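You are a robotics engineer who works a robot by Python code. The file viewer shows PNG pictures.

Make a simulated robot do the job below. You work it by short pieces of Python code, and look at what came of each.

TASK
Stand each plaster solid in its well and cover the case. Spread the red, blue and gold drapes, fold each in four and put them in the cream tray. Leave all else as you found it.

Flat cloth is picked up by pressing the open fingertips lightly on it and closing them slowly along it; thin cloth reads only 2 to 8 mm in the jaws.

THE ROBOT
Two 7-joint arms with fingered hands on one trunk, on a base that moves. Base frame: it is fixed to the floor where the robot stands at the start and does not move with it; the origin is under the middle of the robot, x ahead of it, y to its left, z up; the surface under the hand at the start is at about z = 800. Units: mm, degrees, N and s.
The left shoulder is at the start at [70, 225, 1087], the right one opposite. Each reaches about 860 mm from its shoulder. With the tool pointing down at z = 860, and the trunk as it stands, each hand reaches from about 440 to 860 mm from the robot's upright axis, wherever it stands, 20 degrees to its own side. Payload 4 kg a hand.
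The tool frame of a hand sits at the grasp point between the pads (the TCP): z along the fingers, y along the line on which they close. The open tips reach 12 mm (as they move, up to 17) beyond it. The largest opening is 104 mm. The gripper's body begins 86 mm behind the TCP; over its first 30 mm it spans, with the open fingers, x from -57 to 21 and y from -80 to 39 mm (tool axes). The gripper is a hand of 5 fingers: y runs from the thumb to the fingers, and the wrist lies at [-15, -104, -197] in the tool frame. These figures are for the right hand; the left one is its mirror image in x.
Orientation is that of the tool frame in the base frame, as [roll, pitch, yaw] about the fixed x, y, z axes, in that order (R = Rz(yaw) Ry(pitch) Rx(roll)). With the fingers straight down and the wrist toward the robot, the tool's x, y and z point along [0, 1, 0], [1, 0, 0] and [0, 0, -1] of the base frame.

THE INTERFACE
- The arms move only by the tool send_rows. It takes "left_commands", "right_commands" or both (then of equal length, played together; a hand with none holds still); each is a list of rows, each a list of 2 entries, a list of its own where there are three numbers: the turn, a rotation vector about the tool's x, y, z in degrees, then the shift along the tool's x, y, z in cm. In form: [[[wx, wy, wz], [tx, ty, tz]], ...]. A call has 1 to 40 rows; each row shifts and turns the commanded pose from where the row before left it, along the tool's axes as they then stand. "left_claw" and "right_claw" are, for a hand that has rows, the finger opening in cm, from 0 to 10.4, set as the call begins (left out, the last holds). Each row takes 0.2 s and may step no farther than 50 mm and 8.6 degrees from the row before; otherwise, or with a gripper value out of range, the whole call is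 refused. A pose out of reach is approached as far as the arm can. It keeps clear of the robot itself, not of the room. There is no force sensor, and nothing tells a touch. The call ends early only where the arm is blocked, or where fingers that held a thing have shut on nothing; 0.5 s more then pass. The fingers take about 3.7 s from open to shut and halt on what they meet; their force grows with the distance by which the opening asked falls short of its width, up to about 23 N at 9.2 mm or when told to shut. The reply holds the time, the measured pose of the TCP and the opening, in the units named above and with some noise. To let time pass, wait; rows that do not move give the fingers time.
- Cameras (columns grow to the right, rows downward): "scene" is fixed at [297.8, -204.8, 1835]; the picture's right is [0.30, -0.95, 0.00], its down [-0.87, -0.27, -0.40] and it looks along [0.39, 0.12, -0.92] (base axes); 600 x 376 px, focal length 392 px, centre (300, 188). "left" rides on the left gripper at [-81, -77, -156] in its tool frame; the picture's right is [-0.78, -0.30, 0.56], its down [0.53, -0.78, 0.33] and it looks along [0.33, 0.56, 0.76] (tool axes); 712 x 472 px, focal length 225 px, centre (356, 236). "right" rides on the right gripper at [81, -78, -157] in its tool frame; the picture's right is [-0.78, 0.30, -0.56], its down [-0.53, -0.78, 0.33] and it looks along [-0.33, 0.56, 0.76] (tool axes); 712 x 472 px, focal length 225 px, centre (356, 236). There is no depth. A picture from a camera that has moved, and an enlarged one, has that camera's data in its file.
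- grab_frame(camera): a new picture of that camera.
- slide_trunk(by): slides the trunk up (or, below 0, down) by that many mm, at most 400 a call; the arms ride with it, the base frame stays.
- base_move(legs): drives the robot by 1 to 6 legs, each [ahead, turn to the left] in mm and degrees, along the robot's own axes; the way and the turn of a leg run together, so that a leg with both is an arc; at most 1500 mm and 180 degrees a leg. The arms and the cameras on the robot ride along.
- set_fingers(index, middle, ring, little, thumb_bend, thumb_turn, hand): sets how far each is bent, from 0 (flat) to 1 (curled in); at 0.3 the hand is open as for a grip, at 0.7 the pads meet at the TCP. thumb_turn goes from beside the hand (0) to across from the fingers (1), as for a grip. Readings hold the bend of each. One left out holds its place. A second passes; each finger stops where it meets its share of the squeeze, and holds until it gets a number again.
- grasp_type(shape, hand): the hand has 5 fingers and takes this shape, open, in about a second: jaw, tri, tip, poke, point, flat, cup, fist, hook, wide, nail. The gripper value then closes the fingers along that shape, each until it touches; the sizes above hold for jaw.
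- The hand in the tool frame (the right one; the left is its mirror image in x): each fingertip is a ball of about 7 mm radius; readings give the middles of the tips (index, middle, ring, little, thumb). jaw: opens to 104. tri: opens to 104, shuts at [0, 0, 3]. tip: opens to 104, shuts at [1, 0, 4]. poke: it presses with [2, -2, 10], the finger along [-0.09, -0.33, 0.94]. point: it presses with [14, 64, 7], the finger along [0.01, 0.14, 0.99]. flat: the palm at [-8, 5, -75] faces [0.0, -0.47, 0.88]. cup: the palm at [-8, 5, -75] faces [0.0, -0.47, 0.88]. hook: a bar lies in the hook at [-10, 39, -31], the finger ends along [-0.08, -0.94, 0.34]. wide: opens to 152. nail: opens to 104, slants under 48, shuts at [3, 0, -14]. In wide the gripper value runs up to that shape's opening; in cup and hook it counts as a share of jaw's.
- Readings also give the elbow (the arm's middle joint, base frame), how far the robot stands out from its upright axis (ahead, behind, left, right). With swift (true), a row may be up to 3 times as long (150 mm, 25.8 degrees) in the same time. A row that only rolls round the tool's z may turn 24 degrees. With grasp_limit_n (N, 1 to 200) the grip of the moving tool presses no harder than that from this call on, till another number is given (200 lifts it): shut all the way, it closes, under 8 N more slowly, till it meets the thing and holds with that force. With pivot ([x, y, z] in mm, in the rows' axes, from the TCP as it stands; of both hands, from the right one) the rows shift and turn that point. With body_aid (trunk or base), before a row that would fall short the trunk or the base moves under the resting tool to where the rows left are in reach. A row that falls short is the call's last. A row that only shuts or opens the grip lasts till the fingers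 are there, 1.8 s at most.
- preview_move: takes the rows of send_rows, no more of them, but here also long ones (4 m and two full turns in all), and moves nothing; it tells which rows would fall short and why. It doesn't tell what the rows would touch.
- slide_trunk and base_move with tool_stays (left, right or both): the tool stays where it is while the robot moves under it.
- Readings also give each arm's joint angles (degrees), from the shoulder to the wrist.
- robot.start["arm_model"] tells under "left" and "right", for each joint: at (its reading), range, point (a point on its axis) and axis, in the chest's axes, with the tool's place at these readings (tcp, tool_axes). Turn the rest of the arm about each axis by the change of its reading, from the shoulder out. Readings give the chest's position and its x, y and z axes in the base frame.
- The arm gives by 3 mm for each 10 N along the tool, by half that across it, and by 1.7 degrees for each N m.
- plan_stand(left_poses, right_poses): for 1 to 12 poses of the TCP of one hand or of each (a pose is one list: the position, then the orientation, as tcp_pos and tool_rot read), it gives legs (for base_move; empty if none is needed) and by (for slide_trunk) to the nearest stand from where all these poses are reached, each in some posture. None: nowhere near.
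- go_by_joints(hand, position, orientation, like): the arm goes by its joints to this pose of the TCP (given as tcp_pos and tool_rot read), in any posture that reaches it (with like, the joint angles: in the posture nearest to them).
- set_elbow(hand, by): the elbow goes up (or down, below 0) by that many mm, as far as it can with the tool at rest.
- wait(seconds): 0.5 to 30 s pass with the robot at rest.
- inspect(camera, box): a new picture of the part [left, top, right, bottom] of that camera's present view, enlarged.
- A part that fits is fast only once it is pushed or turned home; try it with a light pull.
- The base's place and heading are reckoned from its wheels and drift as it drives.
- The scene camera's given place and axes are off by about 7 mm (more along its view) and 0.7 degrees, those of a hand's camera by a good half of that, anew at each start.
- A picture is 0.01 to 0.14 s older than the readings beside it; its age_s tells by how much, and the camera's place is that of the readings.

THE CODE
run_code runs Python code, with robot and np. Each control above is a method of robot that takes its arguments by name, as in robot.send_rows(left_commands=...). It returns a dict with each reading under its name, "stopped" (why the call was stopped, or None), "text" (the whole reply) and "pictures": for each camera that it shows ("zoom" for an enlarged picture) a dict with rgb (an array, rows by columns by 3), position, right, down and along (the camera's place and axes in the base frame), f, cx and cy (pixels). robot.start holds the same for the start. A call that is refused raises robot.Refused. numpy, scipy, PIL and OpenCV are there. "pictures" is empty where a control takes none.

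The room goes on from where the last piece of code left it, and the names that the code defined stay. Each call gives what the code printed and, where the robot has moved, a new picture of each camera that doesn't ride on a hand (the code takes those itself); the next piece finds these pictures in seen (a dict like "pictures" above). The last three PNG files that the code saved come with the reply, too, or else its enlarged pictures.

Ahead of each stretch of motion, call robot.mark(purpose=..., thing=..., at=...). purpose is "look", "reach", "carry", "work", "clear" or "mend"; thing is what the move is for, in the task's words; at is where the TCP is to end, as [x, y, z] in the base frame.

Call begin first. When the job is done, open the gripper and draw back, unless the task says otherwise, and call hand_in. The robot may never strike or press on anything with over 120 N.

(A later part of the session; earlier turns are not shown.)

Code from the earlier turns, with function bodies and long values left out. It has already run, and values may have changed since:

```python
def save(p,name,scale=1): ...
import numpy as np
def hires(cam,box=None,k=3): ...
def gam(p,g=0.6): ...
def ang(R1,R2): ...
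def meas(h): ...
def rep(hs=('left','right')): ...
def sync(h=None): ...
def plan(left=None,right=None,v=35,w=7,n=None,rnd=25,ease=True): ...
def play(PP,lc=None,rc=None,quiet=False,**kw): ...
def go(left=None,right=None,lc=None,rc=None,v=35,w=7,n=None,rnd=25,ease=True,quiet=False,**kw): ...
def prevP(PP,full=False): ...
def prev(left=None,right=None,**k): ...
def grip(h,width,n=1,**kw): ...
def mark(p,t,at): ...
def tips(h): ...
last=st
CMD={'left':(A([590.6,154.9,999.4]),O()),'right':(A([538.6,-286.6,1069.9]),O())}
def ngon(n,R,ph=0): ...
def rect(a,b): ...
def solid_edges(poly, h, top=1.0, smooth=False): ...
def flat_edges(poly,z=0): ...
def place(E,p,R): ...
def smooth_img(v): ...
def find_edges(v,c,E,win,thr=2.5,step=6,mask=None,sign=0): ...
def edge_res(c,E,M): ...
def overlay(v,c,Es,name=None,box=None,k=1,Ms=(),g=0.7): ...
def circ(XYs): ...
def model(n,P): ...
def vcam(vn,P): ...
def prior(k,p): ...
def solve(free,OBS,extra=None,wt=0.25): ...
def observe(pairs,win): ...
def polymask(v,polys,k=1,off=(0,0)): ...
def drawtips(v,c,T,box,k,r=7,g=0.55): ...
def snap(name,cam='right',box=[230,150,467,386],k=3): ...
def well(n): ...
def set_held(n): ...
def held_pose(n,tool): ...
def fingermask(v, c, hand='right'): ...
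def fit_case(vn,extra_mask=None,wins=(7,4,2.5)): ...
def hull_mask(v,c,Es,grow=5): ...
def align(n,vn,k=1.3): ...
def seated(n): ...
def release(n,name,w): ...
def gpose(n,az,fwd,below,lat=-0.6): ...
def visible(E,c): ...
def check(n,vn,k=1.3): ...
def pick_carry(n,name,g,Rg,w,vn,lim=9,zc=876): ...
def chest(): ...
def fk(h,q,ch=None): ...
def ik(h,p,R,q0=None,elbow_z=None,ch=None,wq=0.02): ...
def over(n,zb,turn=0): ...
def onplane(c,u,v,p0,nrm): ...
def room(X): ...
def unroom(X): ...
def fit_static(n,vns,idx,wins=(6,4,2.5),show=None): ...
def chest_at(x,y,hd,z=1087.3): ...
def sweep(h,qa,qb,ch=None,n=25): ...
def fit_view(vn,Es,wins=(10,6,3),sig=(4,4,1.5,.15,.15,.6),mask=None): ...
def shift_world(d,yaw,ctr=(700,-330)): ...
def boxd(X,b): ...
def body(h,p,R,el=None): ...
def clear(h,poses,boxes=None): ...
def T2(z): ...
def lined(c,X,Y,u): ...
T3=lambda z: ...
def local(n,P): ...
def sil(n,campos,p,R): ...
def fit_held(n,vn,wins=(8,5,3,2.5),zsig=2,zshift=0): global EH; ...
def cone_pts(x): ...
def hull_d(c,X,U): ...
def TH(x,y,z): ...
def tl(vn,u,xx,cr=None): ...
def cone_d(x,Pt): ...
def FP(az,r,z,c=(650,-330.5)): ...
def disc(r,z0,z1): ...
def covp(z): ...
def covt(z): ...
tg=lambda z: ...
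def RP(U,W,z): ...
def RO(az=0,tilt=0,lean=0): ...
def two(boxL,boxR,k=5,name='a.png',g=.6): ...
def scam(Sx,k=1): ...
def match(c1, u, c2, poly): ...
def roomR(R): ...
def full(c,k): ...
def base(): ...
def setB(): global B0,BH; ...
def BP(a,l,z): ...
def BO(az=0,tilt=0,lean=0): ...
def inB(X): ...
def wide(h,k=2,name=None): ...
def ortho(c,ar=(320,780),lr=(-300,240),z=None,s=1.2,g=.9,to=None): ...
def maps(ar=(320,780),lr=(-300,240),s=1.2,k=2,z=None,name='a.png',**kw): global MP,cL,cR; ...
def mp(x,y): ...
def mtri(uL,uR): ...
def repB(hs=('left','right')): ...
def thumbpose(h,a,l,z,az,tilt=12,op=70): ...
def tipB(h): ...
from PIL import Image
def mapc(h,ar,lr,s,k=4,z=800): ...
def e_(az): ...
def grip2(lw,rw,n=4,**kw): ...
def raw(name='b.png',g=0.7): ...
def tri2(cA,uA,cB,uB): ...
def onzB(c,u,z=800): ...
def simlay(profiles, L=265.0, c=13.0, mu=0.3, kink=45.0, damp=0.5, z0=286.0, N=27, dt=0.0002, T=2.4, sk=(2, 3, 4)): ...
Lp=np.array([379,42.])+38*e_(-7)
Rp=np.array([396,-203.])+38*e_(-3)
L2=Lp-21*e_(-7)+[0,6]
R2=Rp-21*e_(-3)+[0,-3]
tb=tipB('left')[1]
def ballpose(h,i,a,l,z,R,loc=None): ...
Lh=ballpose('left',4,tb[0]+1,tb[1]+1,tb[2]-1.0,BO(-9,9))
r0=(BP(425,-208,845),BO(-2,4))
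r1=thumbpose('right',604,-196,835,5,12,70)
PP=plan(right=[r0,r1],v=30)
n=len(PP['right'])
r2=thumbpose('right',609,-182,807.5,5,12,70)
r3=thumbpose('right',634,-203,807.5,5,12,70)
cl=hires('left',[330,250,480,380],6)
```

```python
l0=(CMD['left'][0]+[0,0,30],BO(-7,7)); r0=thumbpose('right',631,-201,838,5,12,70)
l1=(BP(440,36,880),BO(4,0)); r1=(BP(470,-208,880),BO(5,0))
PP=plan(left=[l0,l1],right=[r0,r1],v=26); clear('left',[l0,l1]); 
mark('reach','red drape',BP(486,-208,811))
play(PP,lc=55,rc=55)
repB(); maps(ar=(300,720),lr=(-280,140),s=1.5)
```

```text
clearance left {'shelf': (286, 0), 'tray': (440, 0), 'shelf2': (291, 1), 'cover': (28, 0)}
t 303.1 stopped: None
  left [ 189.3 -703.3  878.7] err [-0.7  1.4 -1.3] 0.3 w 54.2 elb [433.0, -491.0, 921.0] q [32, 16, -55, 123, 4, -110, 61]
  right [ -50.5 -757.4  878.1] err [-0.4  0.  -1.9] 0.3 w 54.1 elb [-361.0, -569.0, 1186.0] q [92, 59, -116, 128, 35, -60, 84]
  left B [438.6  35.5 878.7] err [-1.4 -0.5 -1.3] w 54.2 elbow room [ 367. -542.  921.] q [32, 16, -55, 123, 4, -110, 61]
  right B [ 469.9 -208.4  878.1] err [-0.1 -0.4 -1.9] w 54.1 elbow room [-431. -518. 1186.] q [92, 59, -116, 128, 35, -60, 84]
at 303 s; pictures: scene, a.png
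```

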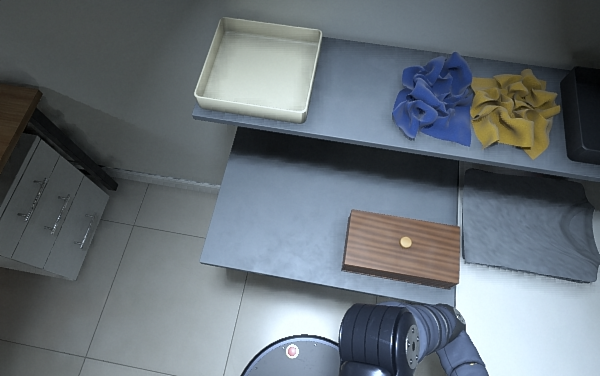

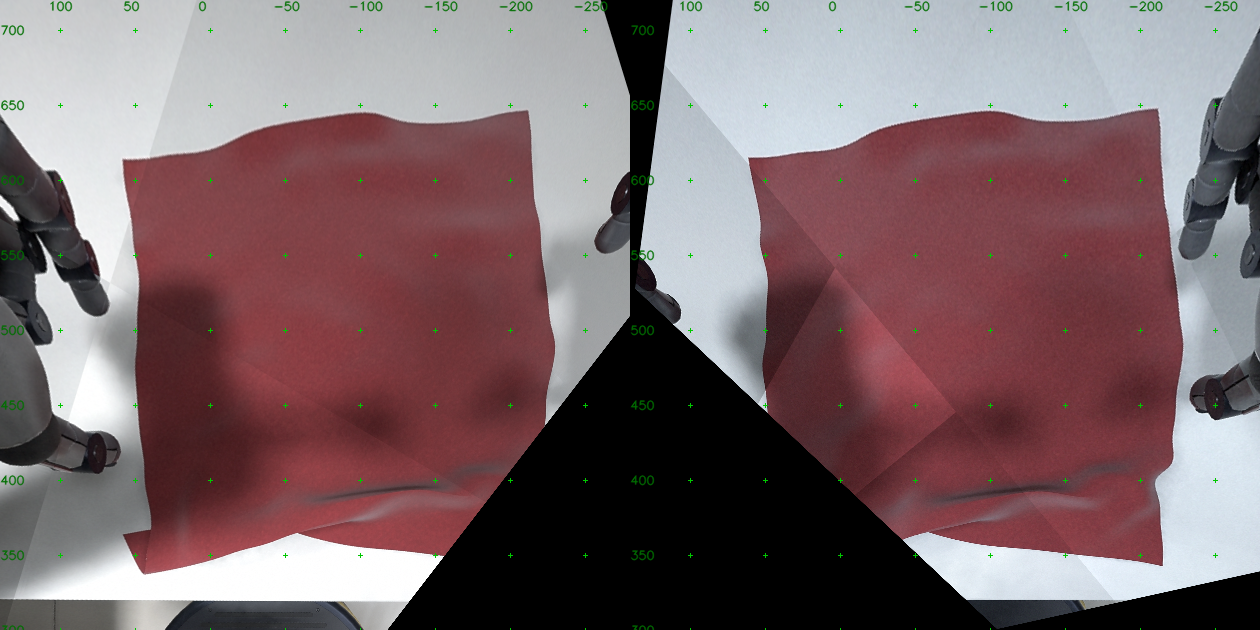

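```python
CMD['right']=(CMD['right'][0]+np.array([0,0,-0.7]),CMD['right'][1])
Lp=np.array([461,34.5]); Rp=np.array([490.5,-207.])
go(left=[(BP(*Lp,835),BO(4)),(BP(*Lp,810.5),BO(4))],right=[(BP(*Rp,835),BO(5)),(BP(*Rp,810.5),BO(5))],v=16,rnd=10)
repB(); print(tipB('left'),tipB('right'))
mark('work','red drape',BP(*Rp,810.5))
grip2(0,0,3,grasp_limit_n=12)
repB(); print(tipB('left'),tipB('right'))
two([290,200,470,380],[242,200,422,380],k=4,name='b.png'); maps(ar=(300,720),lr=(-280,140),s=1.5)
```

```text
t 304.9 stopped: None
  left [ 189.9 -724.8  811.9] err [-0.5  0.9  1.4] 0.1 w 54.4 elb [440.0, -469.0, 910.0] q [28, 17, -57, 114, 0, -96, 62]
  right [ -47.1 -778.4  812.1] err [ 0.1 -0.7  1.6] 0.2 w 54.2 elb [-339.0, -592.0, 1158.0] q [84, 54, -119, 118, 27, -54, 88]
  left B [460.   34.  811.9] err [-1.  -0.5  1.4] w 54.4 elbow room [ 376. -521.  910.] q [28, 17, -57, 114, 0, -96, 62]
  right B [ 491.2 -206.9  812.1] err [0.7 0.1 1.6] w 54.2 elbow room [-412. -544. 1158.] q [84, 54, -119, 118, 27, -54, 88]
[[494.7  36.2 807.9]
 [425.2  31.6 809.4]] [[ 525.2 -203.6  808.4]
 [ 454.7 -210.5  809.3]]
stopped None
  left B [460.2  33.6 813. ] err [-0.8 -0.9  2.5] w 0.0 elbow room [ 376. -521.  910.] q [28, 17, -57, 114, 0, -96, 62]
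  right B [ 490.5 -205.8  812.8] err [-0.   1.2  2.3] w 0.0 elbow room [-412. -544. 1157.] q [84, 54, -119, 118, 27, -54, 89]
[[465.7  31.2 809. ]
 [451.8  32.1 808.9]] [[ 493.1 -202.9  808.8]
 [ 478.7 -206.2  809.6]]
at 309 s; pictures: scene, b.png, a.png
```

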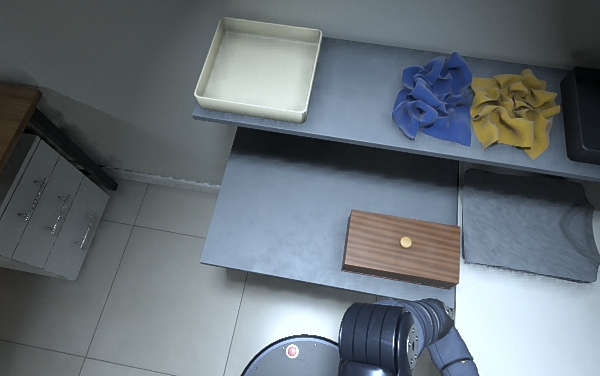

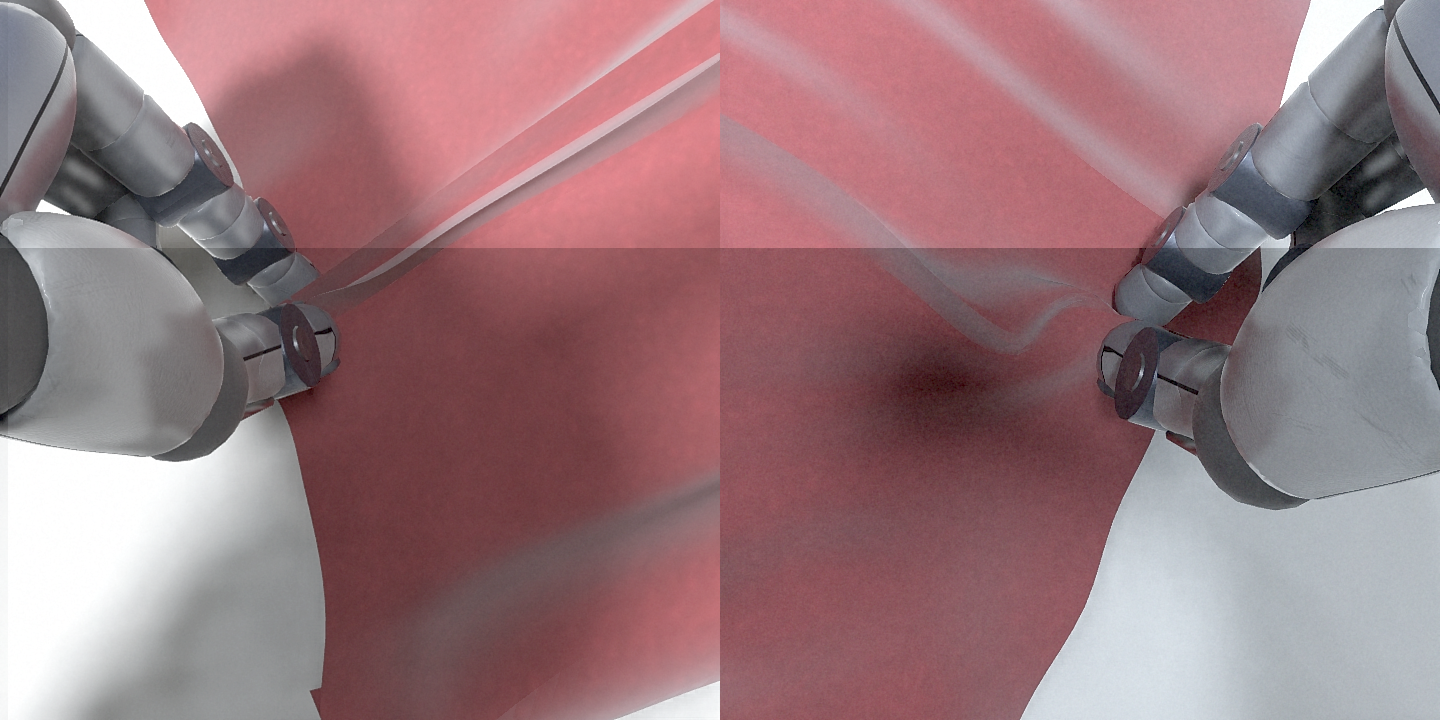

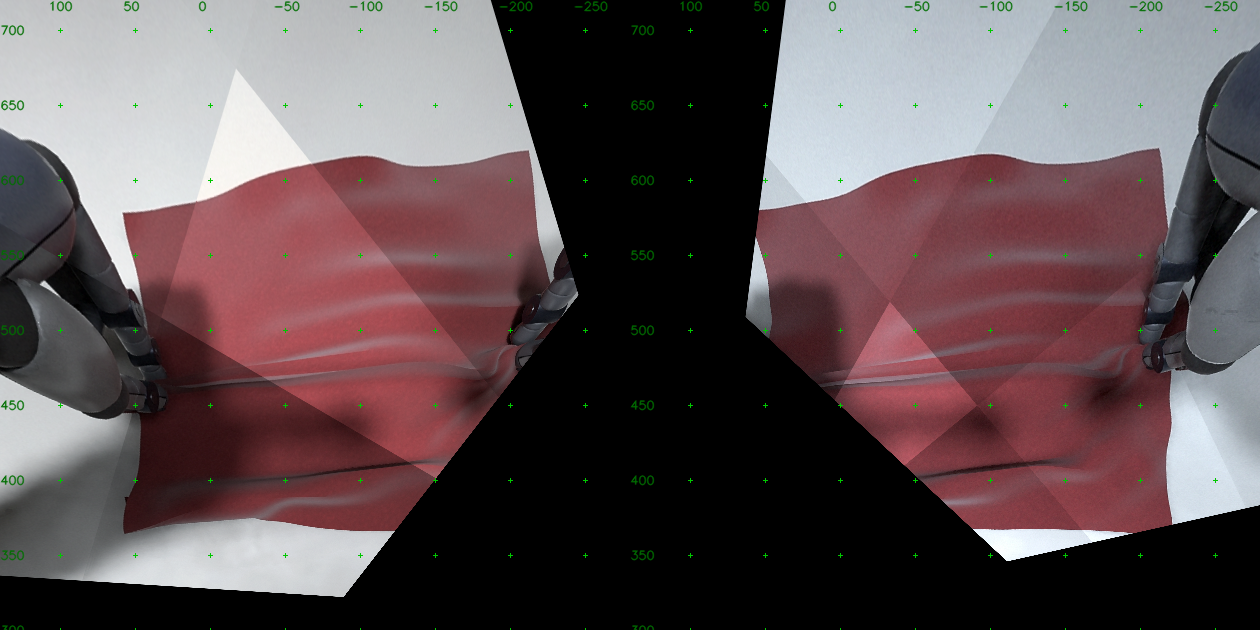

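```python
mark('work','red drape',BP(600,-205,965))
go(left=[(BP(466,34,848),BO(3,3))],right=[(BP(494,-206,848),BO(4,3))],v=10)
repB(); raw()
```

```text
t 310.5 stopped: None
  left [ 189.7 -730.   847. ] err [-0.7  0.8 -1. ] 0.4 w 0.0 elb [441.0, -483.0, 918.0] q [31, 17, -57, 117, 1, -100, 61]
  right [ -46.1 -781.2  846.8] err [-0.2 -0.1 -1.2] 0.4 w 0.0 elb [-348.0, -584.0, 1168.0] q [87, 56, -117, 122, 27, -57, 88]
  left B [465.2  33.4 847. ] err [-0.8 -0.6 -1. ] w 0.0 elbow room [ 376. -535.  918.] q [31, 17, -57, 117, 1, -100, 61]
  right B [ 494.1 -206.2  846.8] err [ 0.1 -0.2 -1.2] w 0.0 elbow room [-420. -535. 1168.] q [87, 56, -117, 122, 27, -57, 88]
at 311 s; pictures: scene, b.png
```

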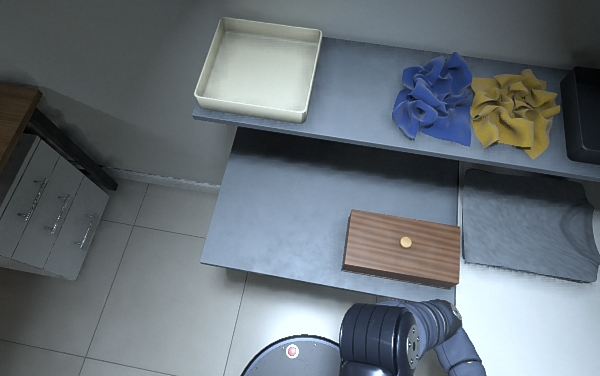

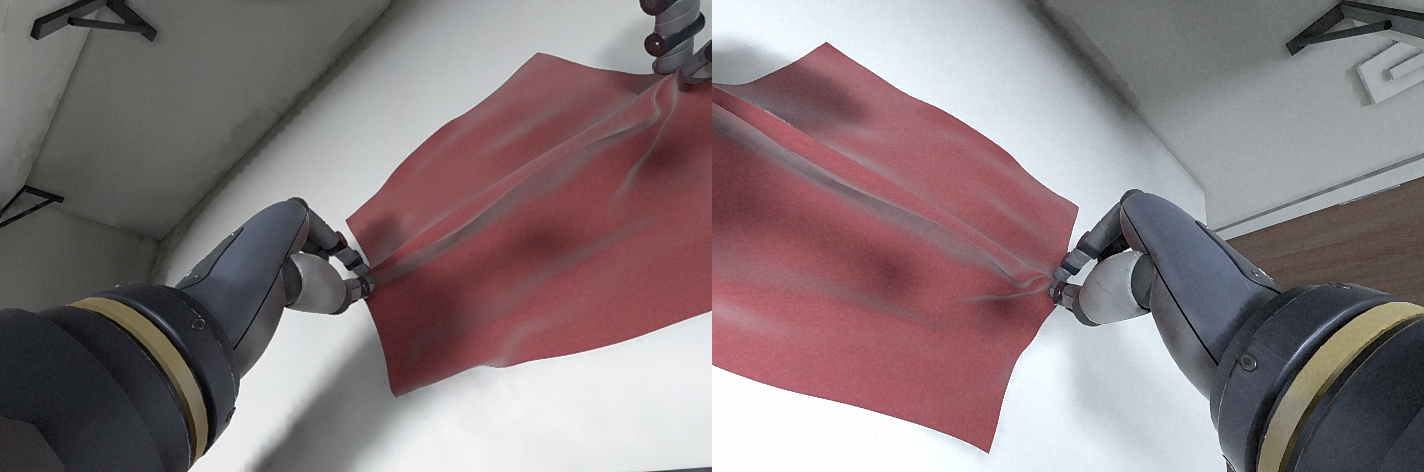

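```python
PP=plan(left=[(BP(520,36,915),BO(1,8)),(BP(600,38,968),BO(0,14))],right=[(BP(535,-204,915),BO(2,8)),(BP(600,-203,968),BO(0,14))],v=20,rnd=40)
play(PP); repB(); raw()
print([k for k in last.keys()])
r=ik('left',BP(520,-40,811),BO(-90)); print(r)
```

```text
t 313.4 stopped: None
  left [ 206.5 -863.3  967.5] err [-0.5  0.5 -0.5] 0.3 w 0.0 elb [432.0, -563.0, 981.0] q [49, 14, -49, 105, 7, -93, 51]
  right [ -32.7 -886.8  966.9] err [ 0.3 -0.4 -1.1] 0.2 w 0.0 elb [-328.0, -602.0, 1214.0] q [99, 51, -111, 113, 37, -58, 84]
  left B [599.5  37.6 967.5] err [-0.5 -0.4 -0.5] w 0.0 elbow room [ 356. -614.  981.] q [49, 14, -49, 105, 7, -93, 51]
  right B [ 600.4 -202.8  966.9] err [ 0.4  0.2 -1.1] w 0.0 elbow room [-402. -555. 1214.] q [99, 51, -111, 113, 37, -58, 84]
['stopped', 'text', 't', 'left_tcp_pos', 'left_tool_rot', 'left_width', 'left_shape', 'left_bend', 'left_fingertips', 'left_joint angles', 'left_elbow', 'right_tcp_pos', 'right_tool_rot', 'right_width', 'right_shape', 'right_bend', 'right_fingertips', 'right_joint angles', 'right_elbow', "left joints allow a turn about the tool's z of", "right joints allow a turn about the tool's z of", 'trunk travel left (down, up)', 'robot x, y, heading', 'stands out', 'chest position', 'chest axes', 'pictures']
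(array([ 41. ,   7.3, -42.5,  77.8,  59.8, -79.8, -48.4]), np.float64(0.019475472838212445), array([[ 273.9, -324.9, 1185.4],
       [ 343.6, -318.3, 1185.4],
       [ 362.2, -381.2, 1111.2],
       [ 393.4, -541.5,  946.7],
       [ 344.4, -629.7,  955.2],
       [ 227.2, -796.6, 1008.2],
       [ 194.2, -799.7,  964.3]]))
at 313 s; pictures: scene, b.png
```

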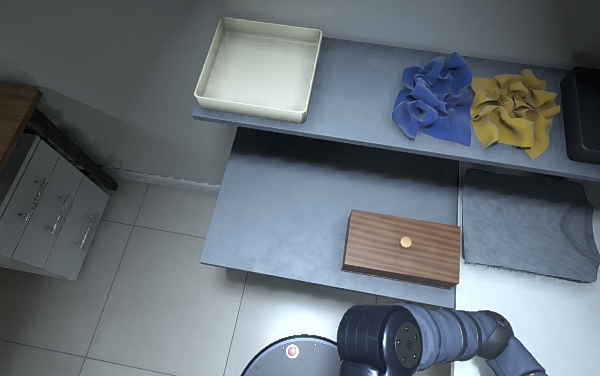

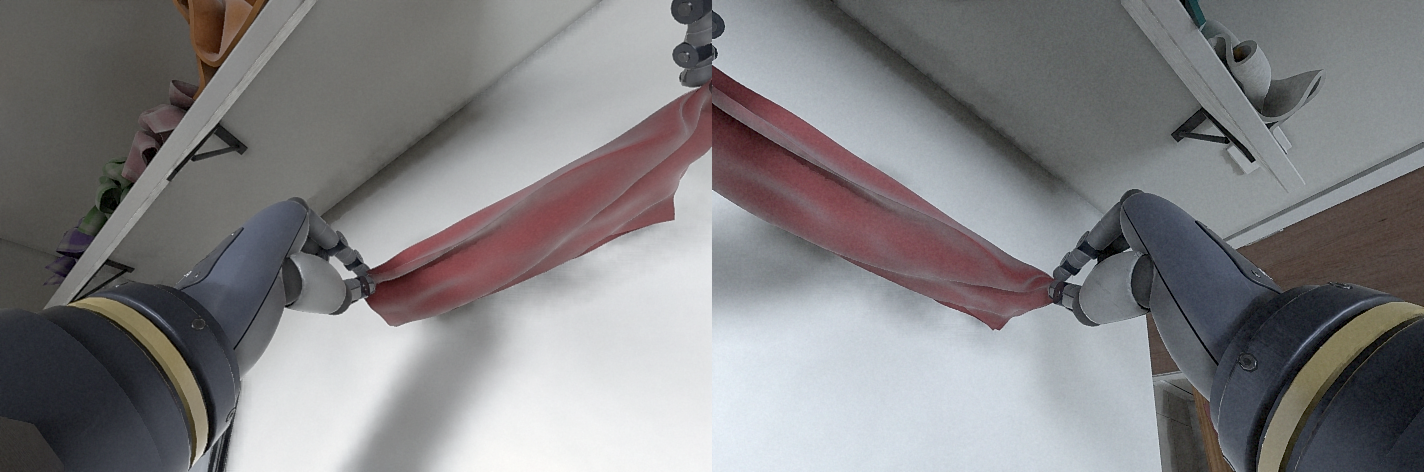

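```python
cl=hires('left',[350,70,712,350],3); cr=hires('right',[0,60,360,350],3)
save(gam(cl,0.7),'b.png'); save(gam(cr,0.7),'c.png')
print(last['trunk travel left (down, up)'],last['chest position'],last['robot x, y, heading'],last['stands out'])
def chain(h,poses,q0=None,verbose=True):
    q=q0; out=[]
    for p,R in poses:
        q,e,P=ik(h,p,R,q0=q); out.append(q)
        if verbose: print('  ',h,np.round(inB(p)),'err %.1f'%e,np.round(q),'elbow',np.round(inB(P[3])))
    return q
for l0 in (-80,-20):
  for near in ('left','right'):
    aL,aR=(480,600) if near=='left' else (600,480)
    print('l0',l0,'near',near)
    q=chain('left',[(BP(aL,l0+60,900),BO(-45)),(BP(aL,l0,811),BO(-90)),(BP(aL,l0,970),BO(-90,15))])
    q=chain('right',[(BP(aR,l0-60,900),BO(45)),(BP(aR,l0,811),BO(90)),(BP(aR,l0,970),BO(90,15))])
```

```text
[-683.0, 257.0] [113.0, -269.9, 1185.4] [112.8, -268.1, -84.6] [630.0, 270.0, 360.0, 540.0]
l0 -80 near left
   left [480. -20. 900.] err 0.0 [ 43.  19. -53. 112.  38. -83.  20.] elbow [297. 318. 964.]
   left [480. -80. 811.] err 0.0 [ 43.   9. -55.  84.  62. -73. -37.] elbow [303. 263. 954.]
   left [480. -80. 970.] err 0.0 [ 49.  12. -43.  97.  75. -78. -31.] elbow [323. 281. 981.]
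   right [ 600. -140.  900.] err 0.0 [ 86.  44. -99.  92.  83. -41.   5.] elbow [ 321. -438. 1163.]
   right [600. -80. 811.] err 0.0 [ 68.  25. -83.  60. 108. -60. -67.] elbow [ 357. -344. 1075.]
   right [600. -80. 970.] err 0.0 [ 75.  33. -72.  70. 120. -67. -64.] elbow [ 348. -389. 1117.]
l0 -80 near right
   left [600. -20. 900.] err 0.0 [ 51.  11. -46.  84.  42. -76.   3.] elbow [332. 271. 989.]
   left [600. -80. 811.] err 0.0 [ 55.  -5. -42.  45.  63. -74. -62.] elbow [ 347.  181. 1011.]
   left [600. -80. 970.] err 0.0 [ 59.  -0. -32.  62.  73. -82. -53.] elbow [ 360.  214. 1027.]
   right [ 480. -140.  900.] err 0.0 [ 102.   52. -122.  119.   63.  -34.   36.] elbow [ 282. -475. 1222.]
   right [480. -80. 811.] err 0.0 [  75.   40. -100.   95.  104.  -42.  -48.] elbow [ 325. -422. 1112.]
   right [480. -80. 970.] err 0.0 [ 80.  50. -86. 103. 122. -49. -53.] elbow [ 292. -467. 1149.]
l0 -20 near left
   left [480.  40. 900.] err 0.0 [ 41.  28. -48. 116.  43. -81.  16.] elbow [274. 368. 968.]
   left [480. -20. 811.] err 0.0 [ 41.  18. -52.  90.  66. -74. -41.] elbow [288. 310. 952.]
   left [480. -20. 970.] err 0.0 [ 47.  20. -39. 101.  81. -79. -34.] elbow [309. 328. 981.]
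   right [600. -80. 900.] err 0.0 [  88.   36. -102.   90.   78.  -40.   16.] elbow [ 349. -401. 1170.]
   right [600. -20. 811.] err 0.0 [ 69.  17. -83.  57. 106. -58. -63.] elbow [ 370. -304. 1072.]
   right [600. -20. 970.] err 0.0 [ 75.  26. -73.  69. 116. -63. -59.] elbow [ 365. -355. 1113.]
l0 -20 near right
   left [600.  40. 900.] err 0.0 [ 48.  18. -42.  89.  46. -77.  -1.] elbow [317. 313. 985.]
   left [600. -20. 811.] err 0.0 [ 52.   3. -41.  53.  66. -77. -62.] elbow [340. 229. 996.]
   left [600. -20. 970.] err 0.0 [ 57.   7. -31.  67.  77. -86. -54.] elbow [ 354.  257. 1020.]
   right [480. -80. 900.] err 0.0 [ 101.   42. -120.  118.   56.  -37.   50.] elbow [ 324. -432. 1224.]
   right [480. -20. 811.] err 0.0 [ 74.  32. -99.  93.  98. -42. -39.] elbow [ 349. -382. 1102.]
   right [480. -20. 970.] err 0.0 [ 79.  42. -85. 103. 114. -46. -43.] elbow [ 324. -431. 1139.]
at 314 s; pictures: b.png, c.png
```

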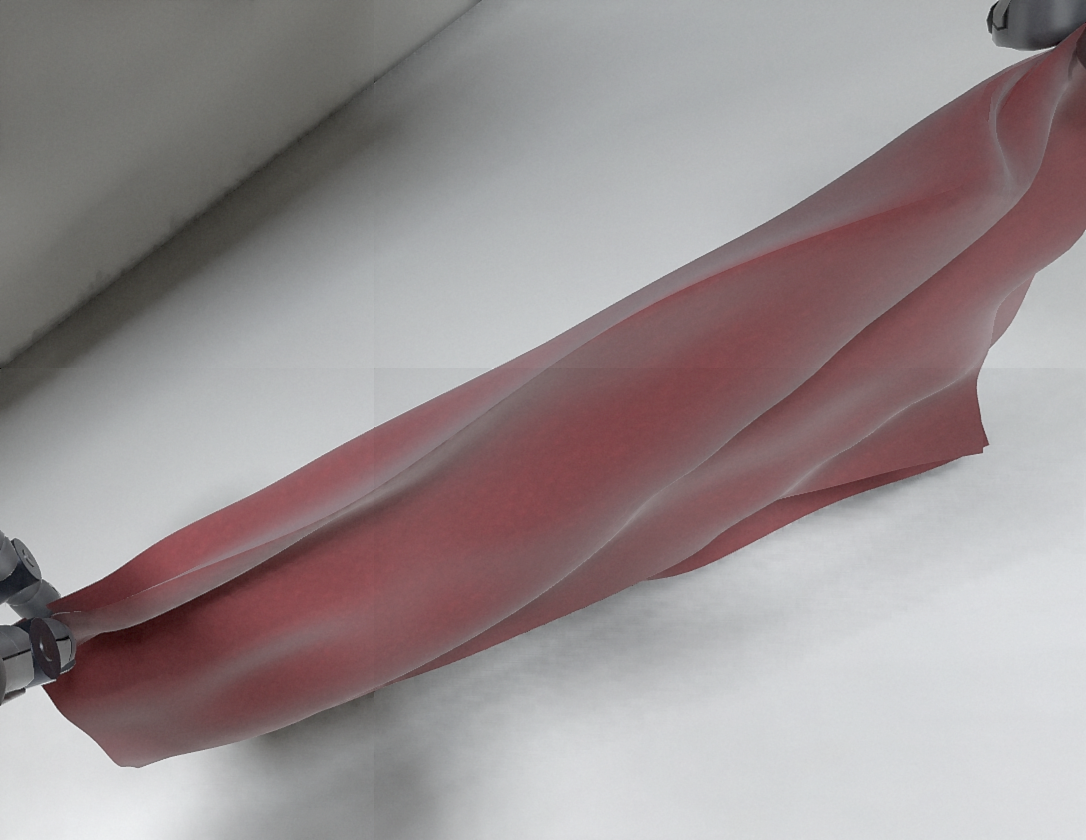

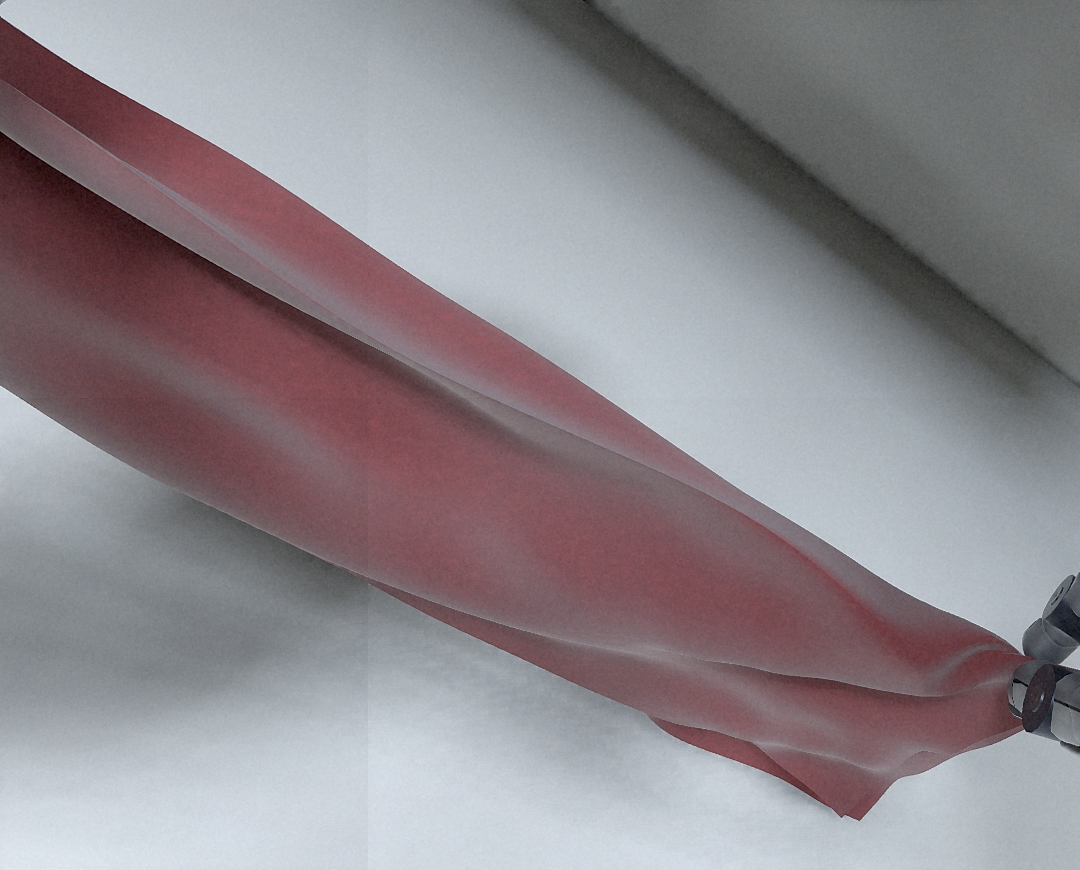

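```python
print(tri2(cl,(985,448),cr,(853,818)),tri2(cl,(647,580),cr,(650,715)))
profs=[[(-25,-25)]*6,
[(-30,-15),(-30,-30),(-25,-35),(-25,-35),(-25,-25),(-15,-10)],
[(-40,-20),(-30,-38),(-30,-38),(-25,-30),(-20,-18),(-10,-6)],
[(0,-15),(-35,-18),(-30,-35),(-30,-35),(-25,-25),(-20,-16),(-10,-6)],
[(-35,-35),(-35,-35),(-30,-35),(-25,-25),(-20,-15),(-10,-5)]]
for c_,kink in ((18,75),(22,90),(16,110)):
  for mu in (0.25,0.5):
    X,tip0=simlay(profs,L=140,z0=165,N=15,c=c_,mu=mu,kink=kink,T=2.6,dt=1.5e-4)
    print(c_,mu,kink,np.round(tip0[0]),round(tip0[1]),[(int(x[-1,0]),int(x[:,0].max()-x[-1,0])) for x in X])
```

```text
(array([ 605.7, -218.1,  789.8]), 2.8) (array([ 607.3, -121.6,  798.8]), 3.3)
18 0.25 75 [-6. 25.] 21 [(-58, 18), (-104, 38), (-19, 0), (-14, 0), (-19, 0)]
18 0.5 75 [-6. 25.] 21 [(-16, 0), (-40, 1), (-33, 0), (-13, 0), (-18, 0)]
22 0.25 90 [-11.  28.] 37 [(-81, 27), (-78, 26), (-82, 26), (-65, 19), (-69, 19)]
22 0.5 90 [-11.  28.] 37 [(-16, 0), (-85, 28), (-71, 19), (-13, 0), (-18, 0)]
16 0.25 110 [-7. 26.] 25 [(-71, 22), (-103, 29), (-92, 24), (-14, 0), (-19, 0)]
16 0.5 110 [-7. 26.] 25 [(-23, 0), (-66, 19), (-31, 0), (-14, 0), (-19, 0)]
at 314 s; pictures: none, as the robot has not moved
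```

```python
rows=[(-35,-20),(-32,-35),(-30,-35),(-28,-28),(-22,-20),(-15,-11)]
C=np.array([600,968.])+np.cumsum(np.array(rows,float),0)
PL=[(BP(a,38,z),BO(0,14+10*(i+1)/6)) for i,(a,z) in enumerate(C)]; PR=[(BP(a,-203,z),BO(0,14+10*(i+1)/6)) for i,(a,z) in enumerate(C)]
print(C[-1]); clear('left',PL)
mark('work','red drape',PR[-1][0])
play({'left':PL,'right':PR})
repB(); maps(ar=(350,680),lr=(-280,140),s=1.5); raw()
```

```text
[438. 819.]
clearance left {'shelf': (247, 4), 'tray': (477, 4), 'shelf2': (165, 0), 'cover': (57, 4)}
t 316.3 stopped: None
  left [ 190.7 -701.2  818.5] err [-1.1  1.3 -0.5] 0.1 w 0.0 elb [476.0, -418.0, 902.0] q [20, 25, -70, 122, -30, -85, 72]
  right [ -48.4 -725.5  817.7] err [-0.2 -0.4 -1.3] 0.3 w 0.0 elb [-353.0, -563.0, 1105.0] q [68, 56, -123, 131, -21, -77, 113]
  left B [436.6  37.1 818.5] err [-1.4 -0.9 -0.5] w 0.0 elbow room [ 419. -475.  902.] q [20, 25, -70, 122, -30, -85, 72]
  right B [ 438.4 -203.3  817.7] err [ 0.4 -0.3 -1.3] w 0.0 elbow room [-422. -513. 1105.] q [68, 56, -123, 131, -21, -77, 113]
at 316 s; pictures: scene, a.png, b.png
```

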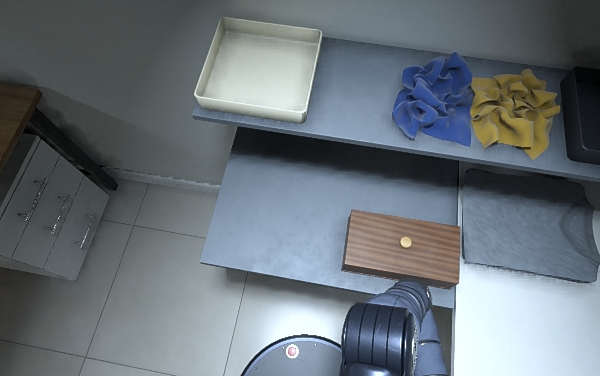

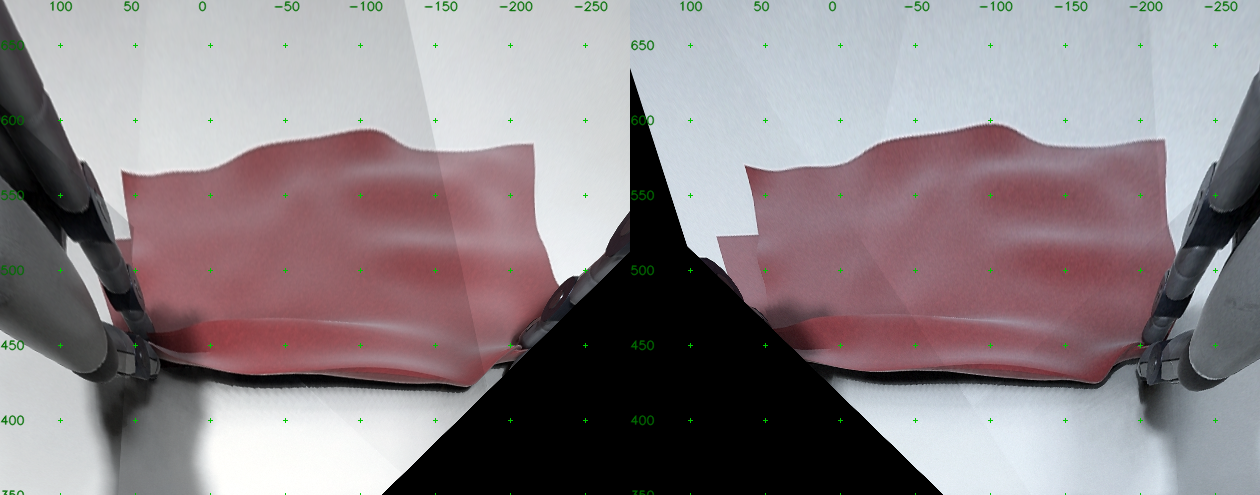

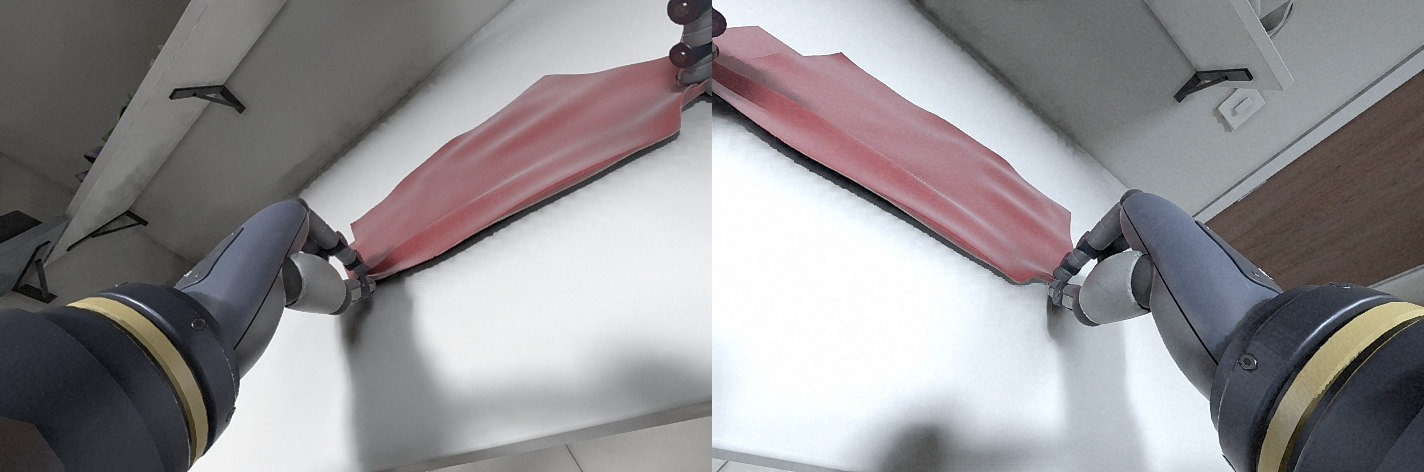

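```python
cr=hires('right',[0,0,180,130],6); save(gam(cr,0.8),'b.png')
cl=hires('left',[320,190,440,300],6); save(gam(cl,0.8),'c.png')
```

```text
at 316 s; pictures: b.png, c.png
```

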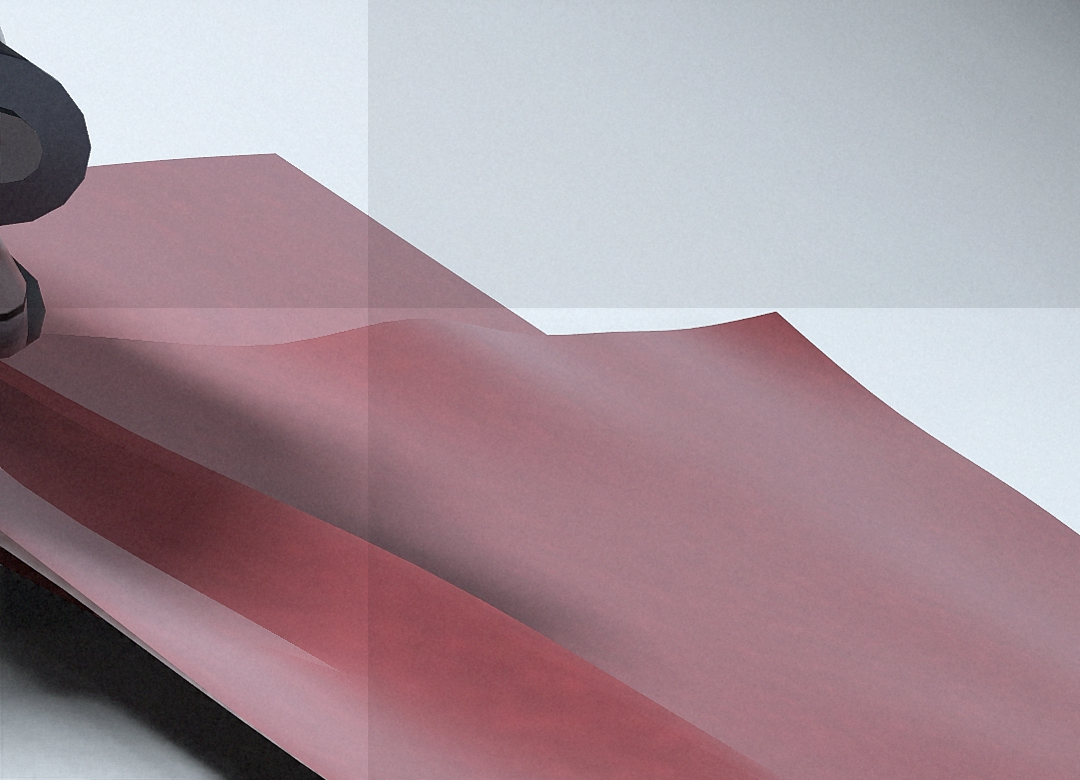

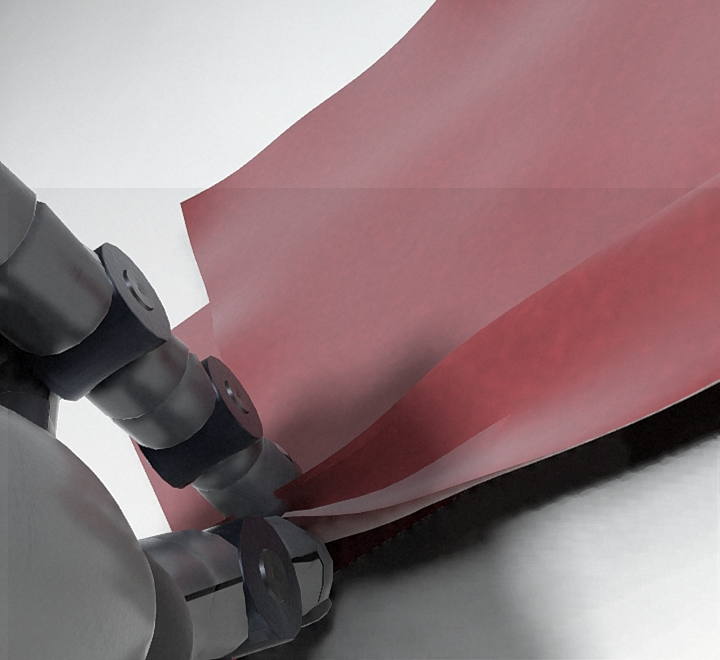

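```python
mark('clear','red drape',BP(455,-200,885))
def hold(h,n): return [CMD[h]]*n
PP=plan(left=[(BP(436,38,845),BO(-3,22)),(BP(450,38,885),BO(-15,12))],right=[(BP(436,-203,845),BO(2,22)),(BP(455,-200,885),BO(12,12))],v=16)
PP={'left':hold('left',4)+PP['left'],'right':hold('right',4)+PP['right']}
play(PP,lc=55,rc=55)
repB(); maps(ar=(350,680),lr=(-280,140),s=1.5); raw()
```

```text
t 319.8 stopped: None
  left [ 191.5 -713.   884.6] err [-1.4  1.5 -0.4] 0.1 w 57.7 elb [501.0, -473.0, 942.0] q [33, 29, -60, 130, 5, -87, 54]
  right [ -44.1 -742.   884.1] err [-0.5 -0.3 -0.9] 0.3 w 58.8 elb [-380.0, -543.0, 1175.0] q [89, 65, -120, 135, 12, -56, 90]
  left B [448.4  36.7 884.6] err [-1.6 -1.3 -0.4] w 57.7 elbow room [ 436. -533.  942.] q [33, 29, -60, 130, 5, -87, 54]
  right B [ 455.2 -200.5  884.1] err [ 0.2 -0.5 -0.9] w 58.8 elbow room [-446. -490. 1175.] q [89, 65, -120, 135, 12, -56, 90]
at 320 s; pictures: scene, a.png, b.png
```

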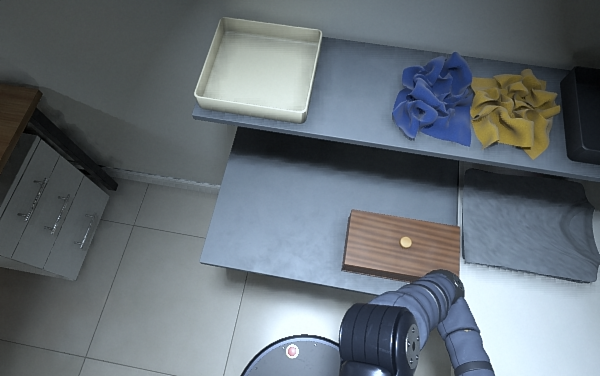

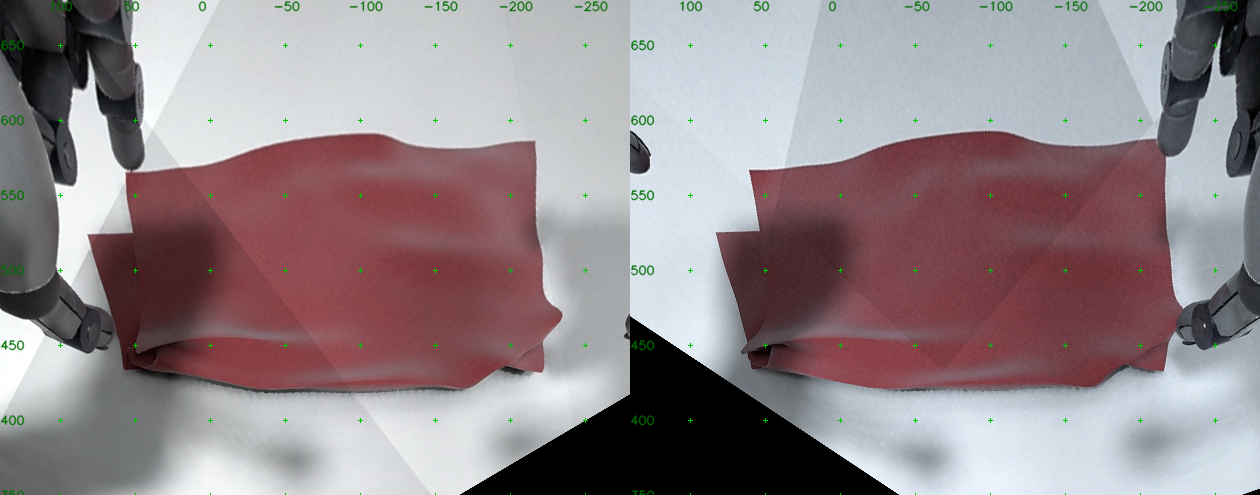

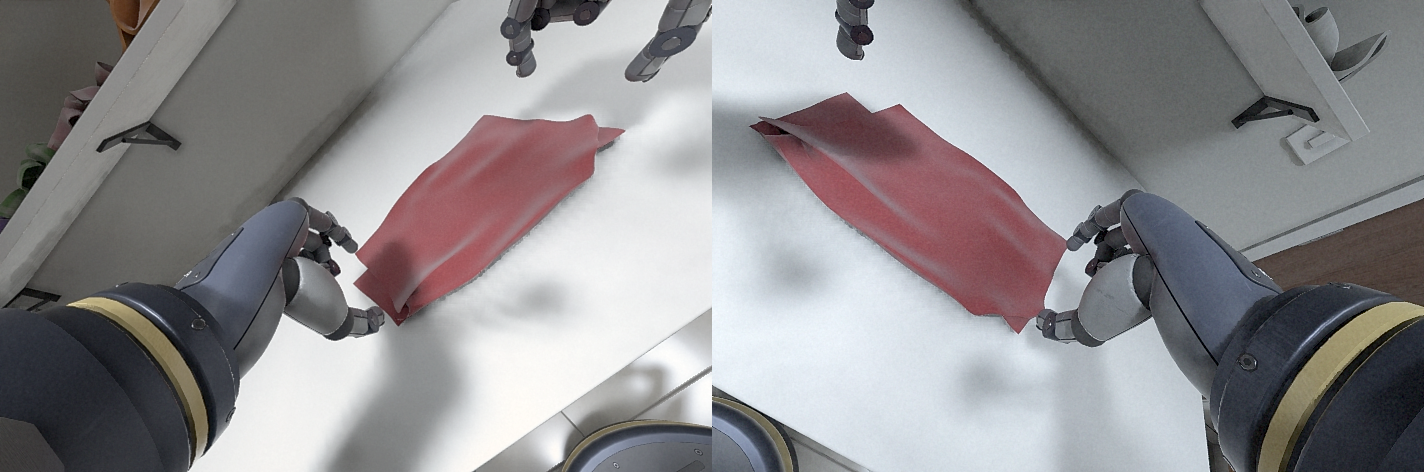

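```python
cl=hires('left',[340,235,460,345],6); cr=hires('right',[20,80,200,190],6)
Image.fromarray(np.hstack([gam(cl,0.6)['rgb'],gam(cr,0.6)['rgb']])).save('b.png')
cl2=hires('left',[530,95,650,205],6); cr2=hires('right',[240,235,360,345],6)
Image.fromarray(np.hstack([gam(cl2,0.6)['rgb'],gam(cr2,0.6)['rgb']])).save('c.png')
```

```text
at 320 s; pictures: b.png, c.png
```

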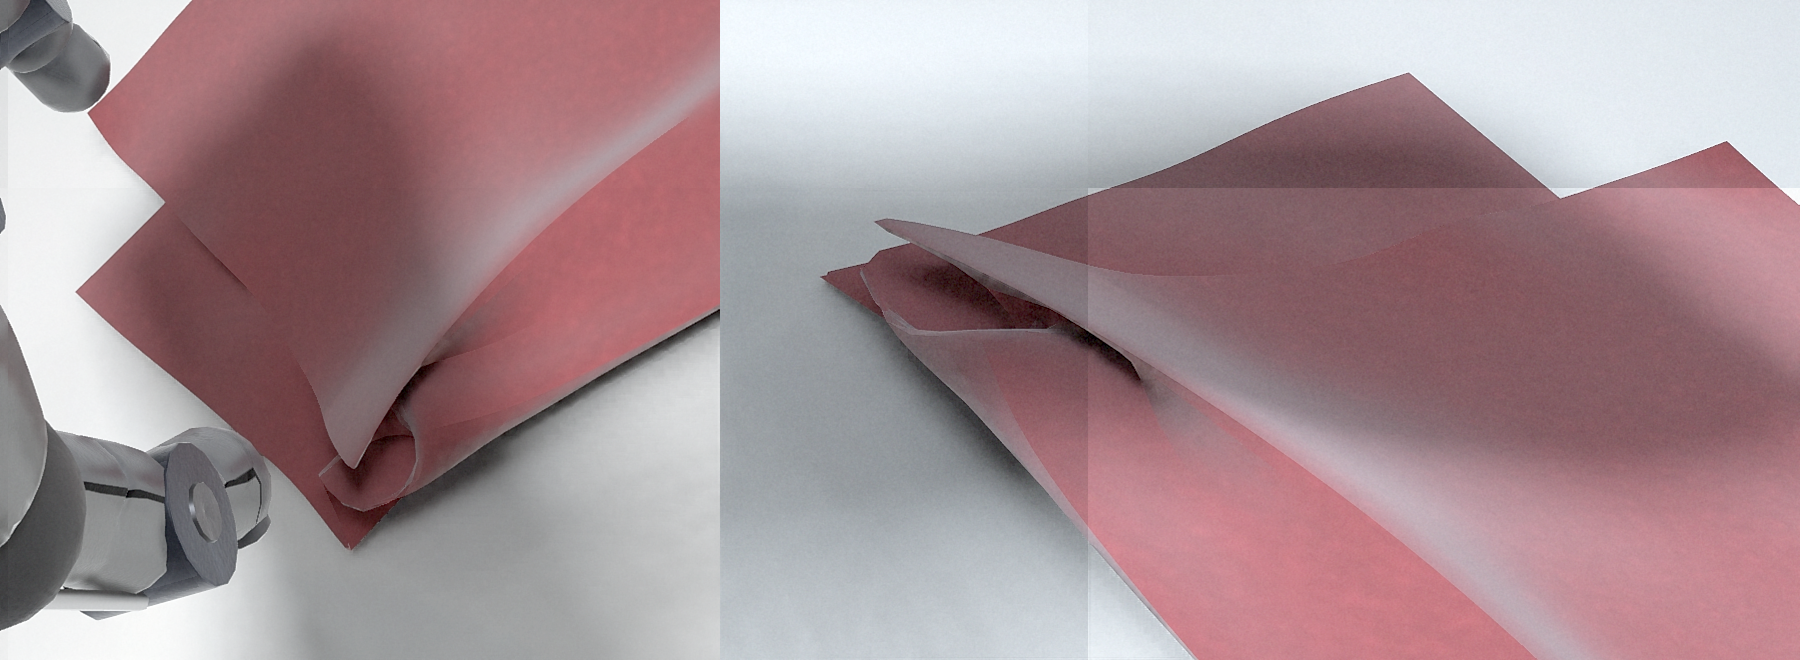

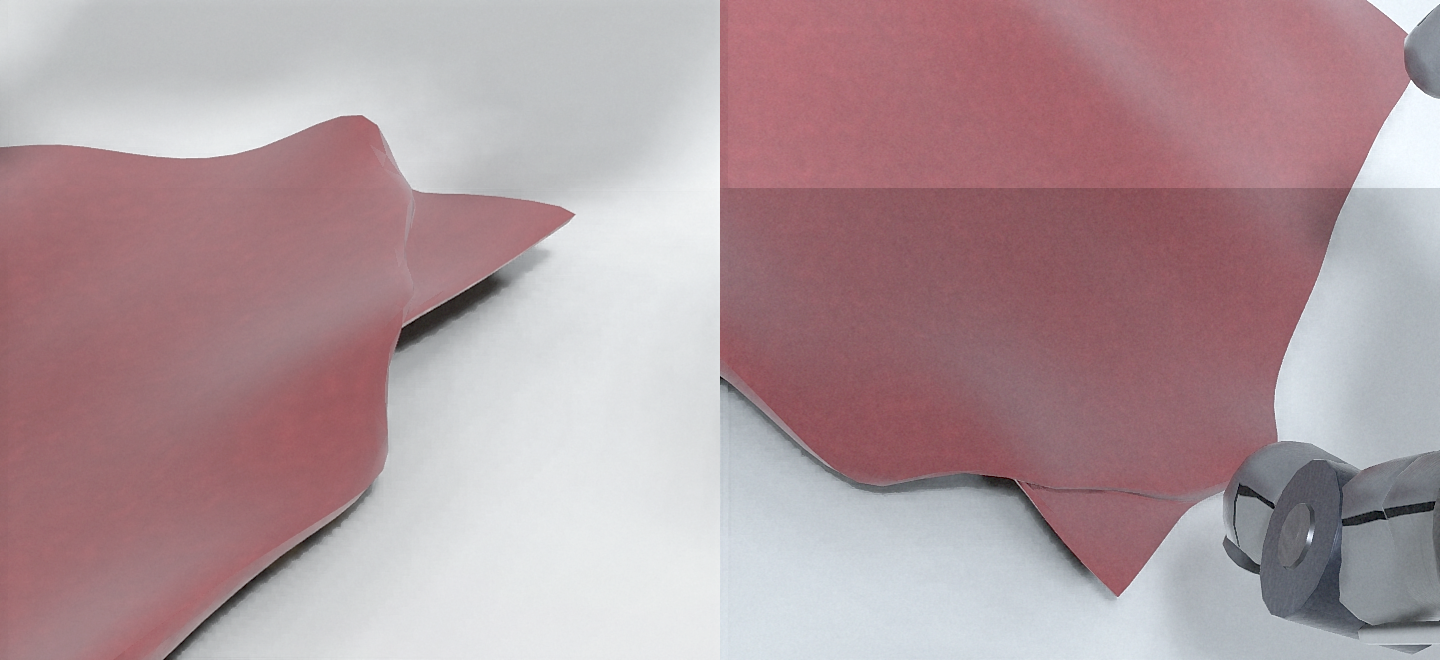

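```python
def tp(h,a,l,z,az,tilt=12): return thumbpose(h,a,l,z,az,tilt,55)
p0=tp('left',510,68,838,-20,16); p1=tp('left',512,68.5,807.5,-20,16); p2=tp('left',556,67,807.5,-20,16)
clear('left',[p0,p1,p2])
mark('reach','red drape',p1[0])
go(left=[p0,p1],v=22,rnd=14)
mark('work','red drape',p2[0])
go(left=[p2],v=9)
repB(); maps(ar=(350,680),lr=(-280,140),s=1.5); raw()
```

```text
clearance left {'shelf': (254, 1), 'tray': (435, 1), 'shelf2': (228, 2), 'cover': (19, 1)}
t 321.8 stopped: None
  left [ 219.9 -803.6  822. ] err [-0.9  1.3  2. ] 0.3 w 56.8 elb [519.0, -470.0, 953.0] q [33, 32, -59, 109, 8, -59, 49]
t 323.6 stopped: None
  left [ 222.6 -847.4  821.7] err [-0.9  1.4  1.7] 0.4 w 55.8 elb [505.0, -494.0, 960.0] q [38, 29, -59, 100, 12, -55, 45]
  left B [585.1  55.1 821.7] err [-1.5 -0.7  1.7] w 55.8 elbow room [ 438. -555.  960.] q [38, 29, -59, 100, 12, -55, 45]
  right B [ 454.9 -200.4  884.1] err [-0.1 -0.4 -0.9] w 58.8 elbow room [-446. -490. 1175.] q [89, 65, -120, 135, 12, -56, 90]
at 324 s; pictures: scene, a.png, b.png
```

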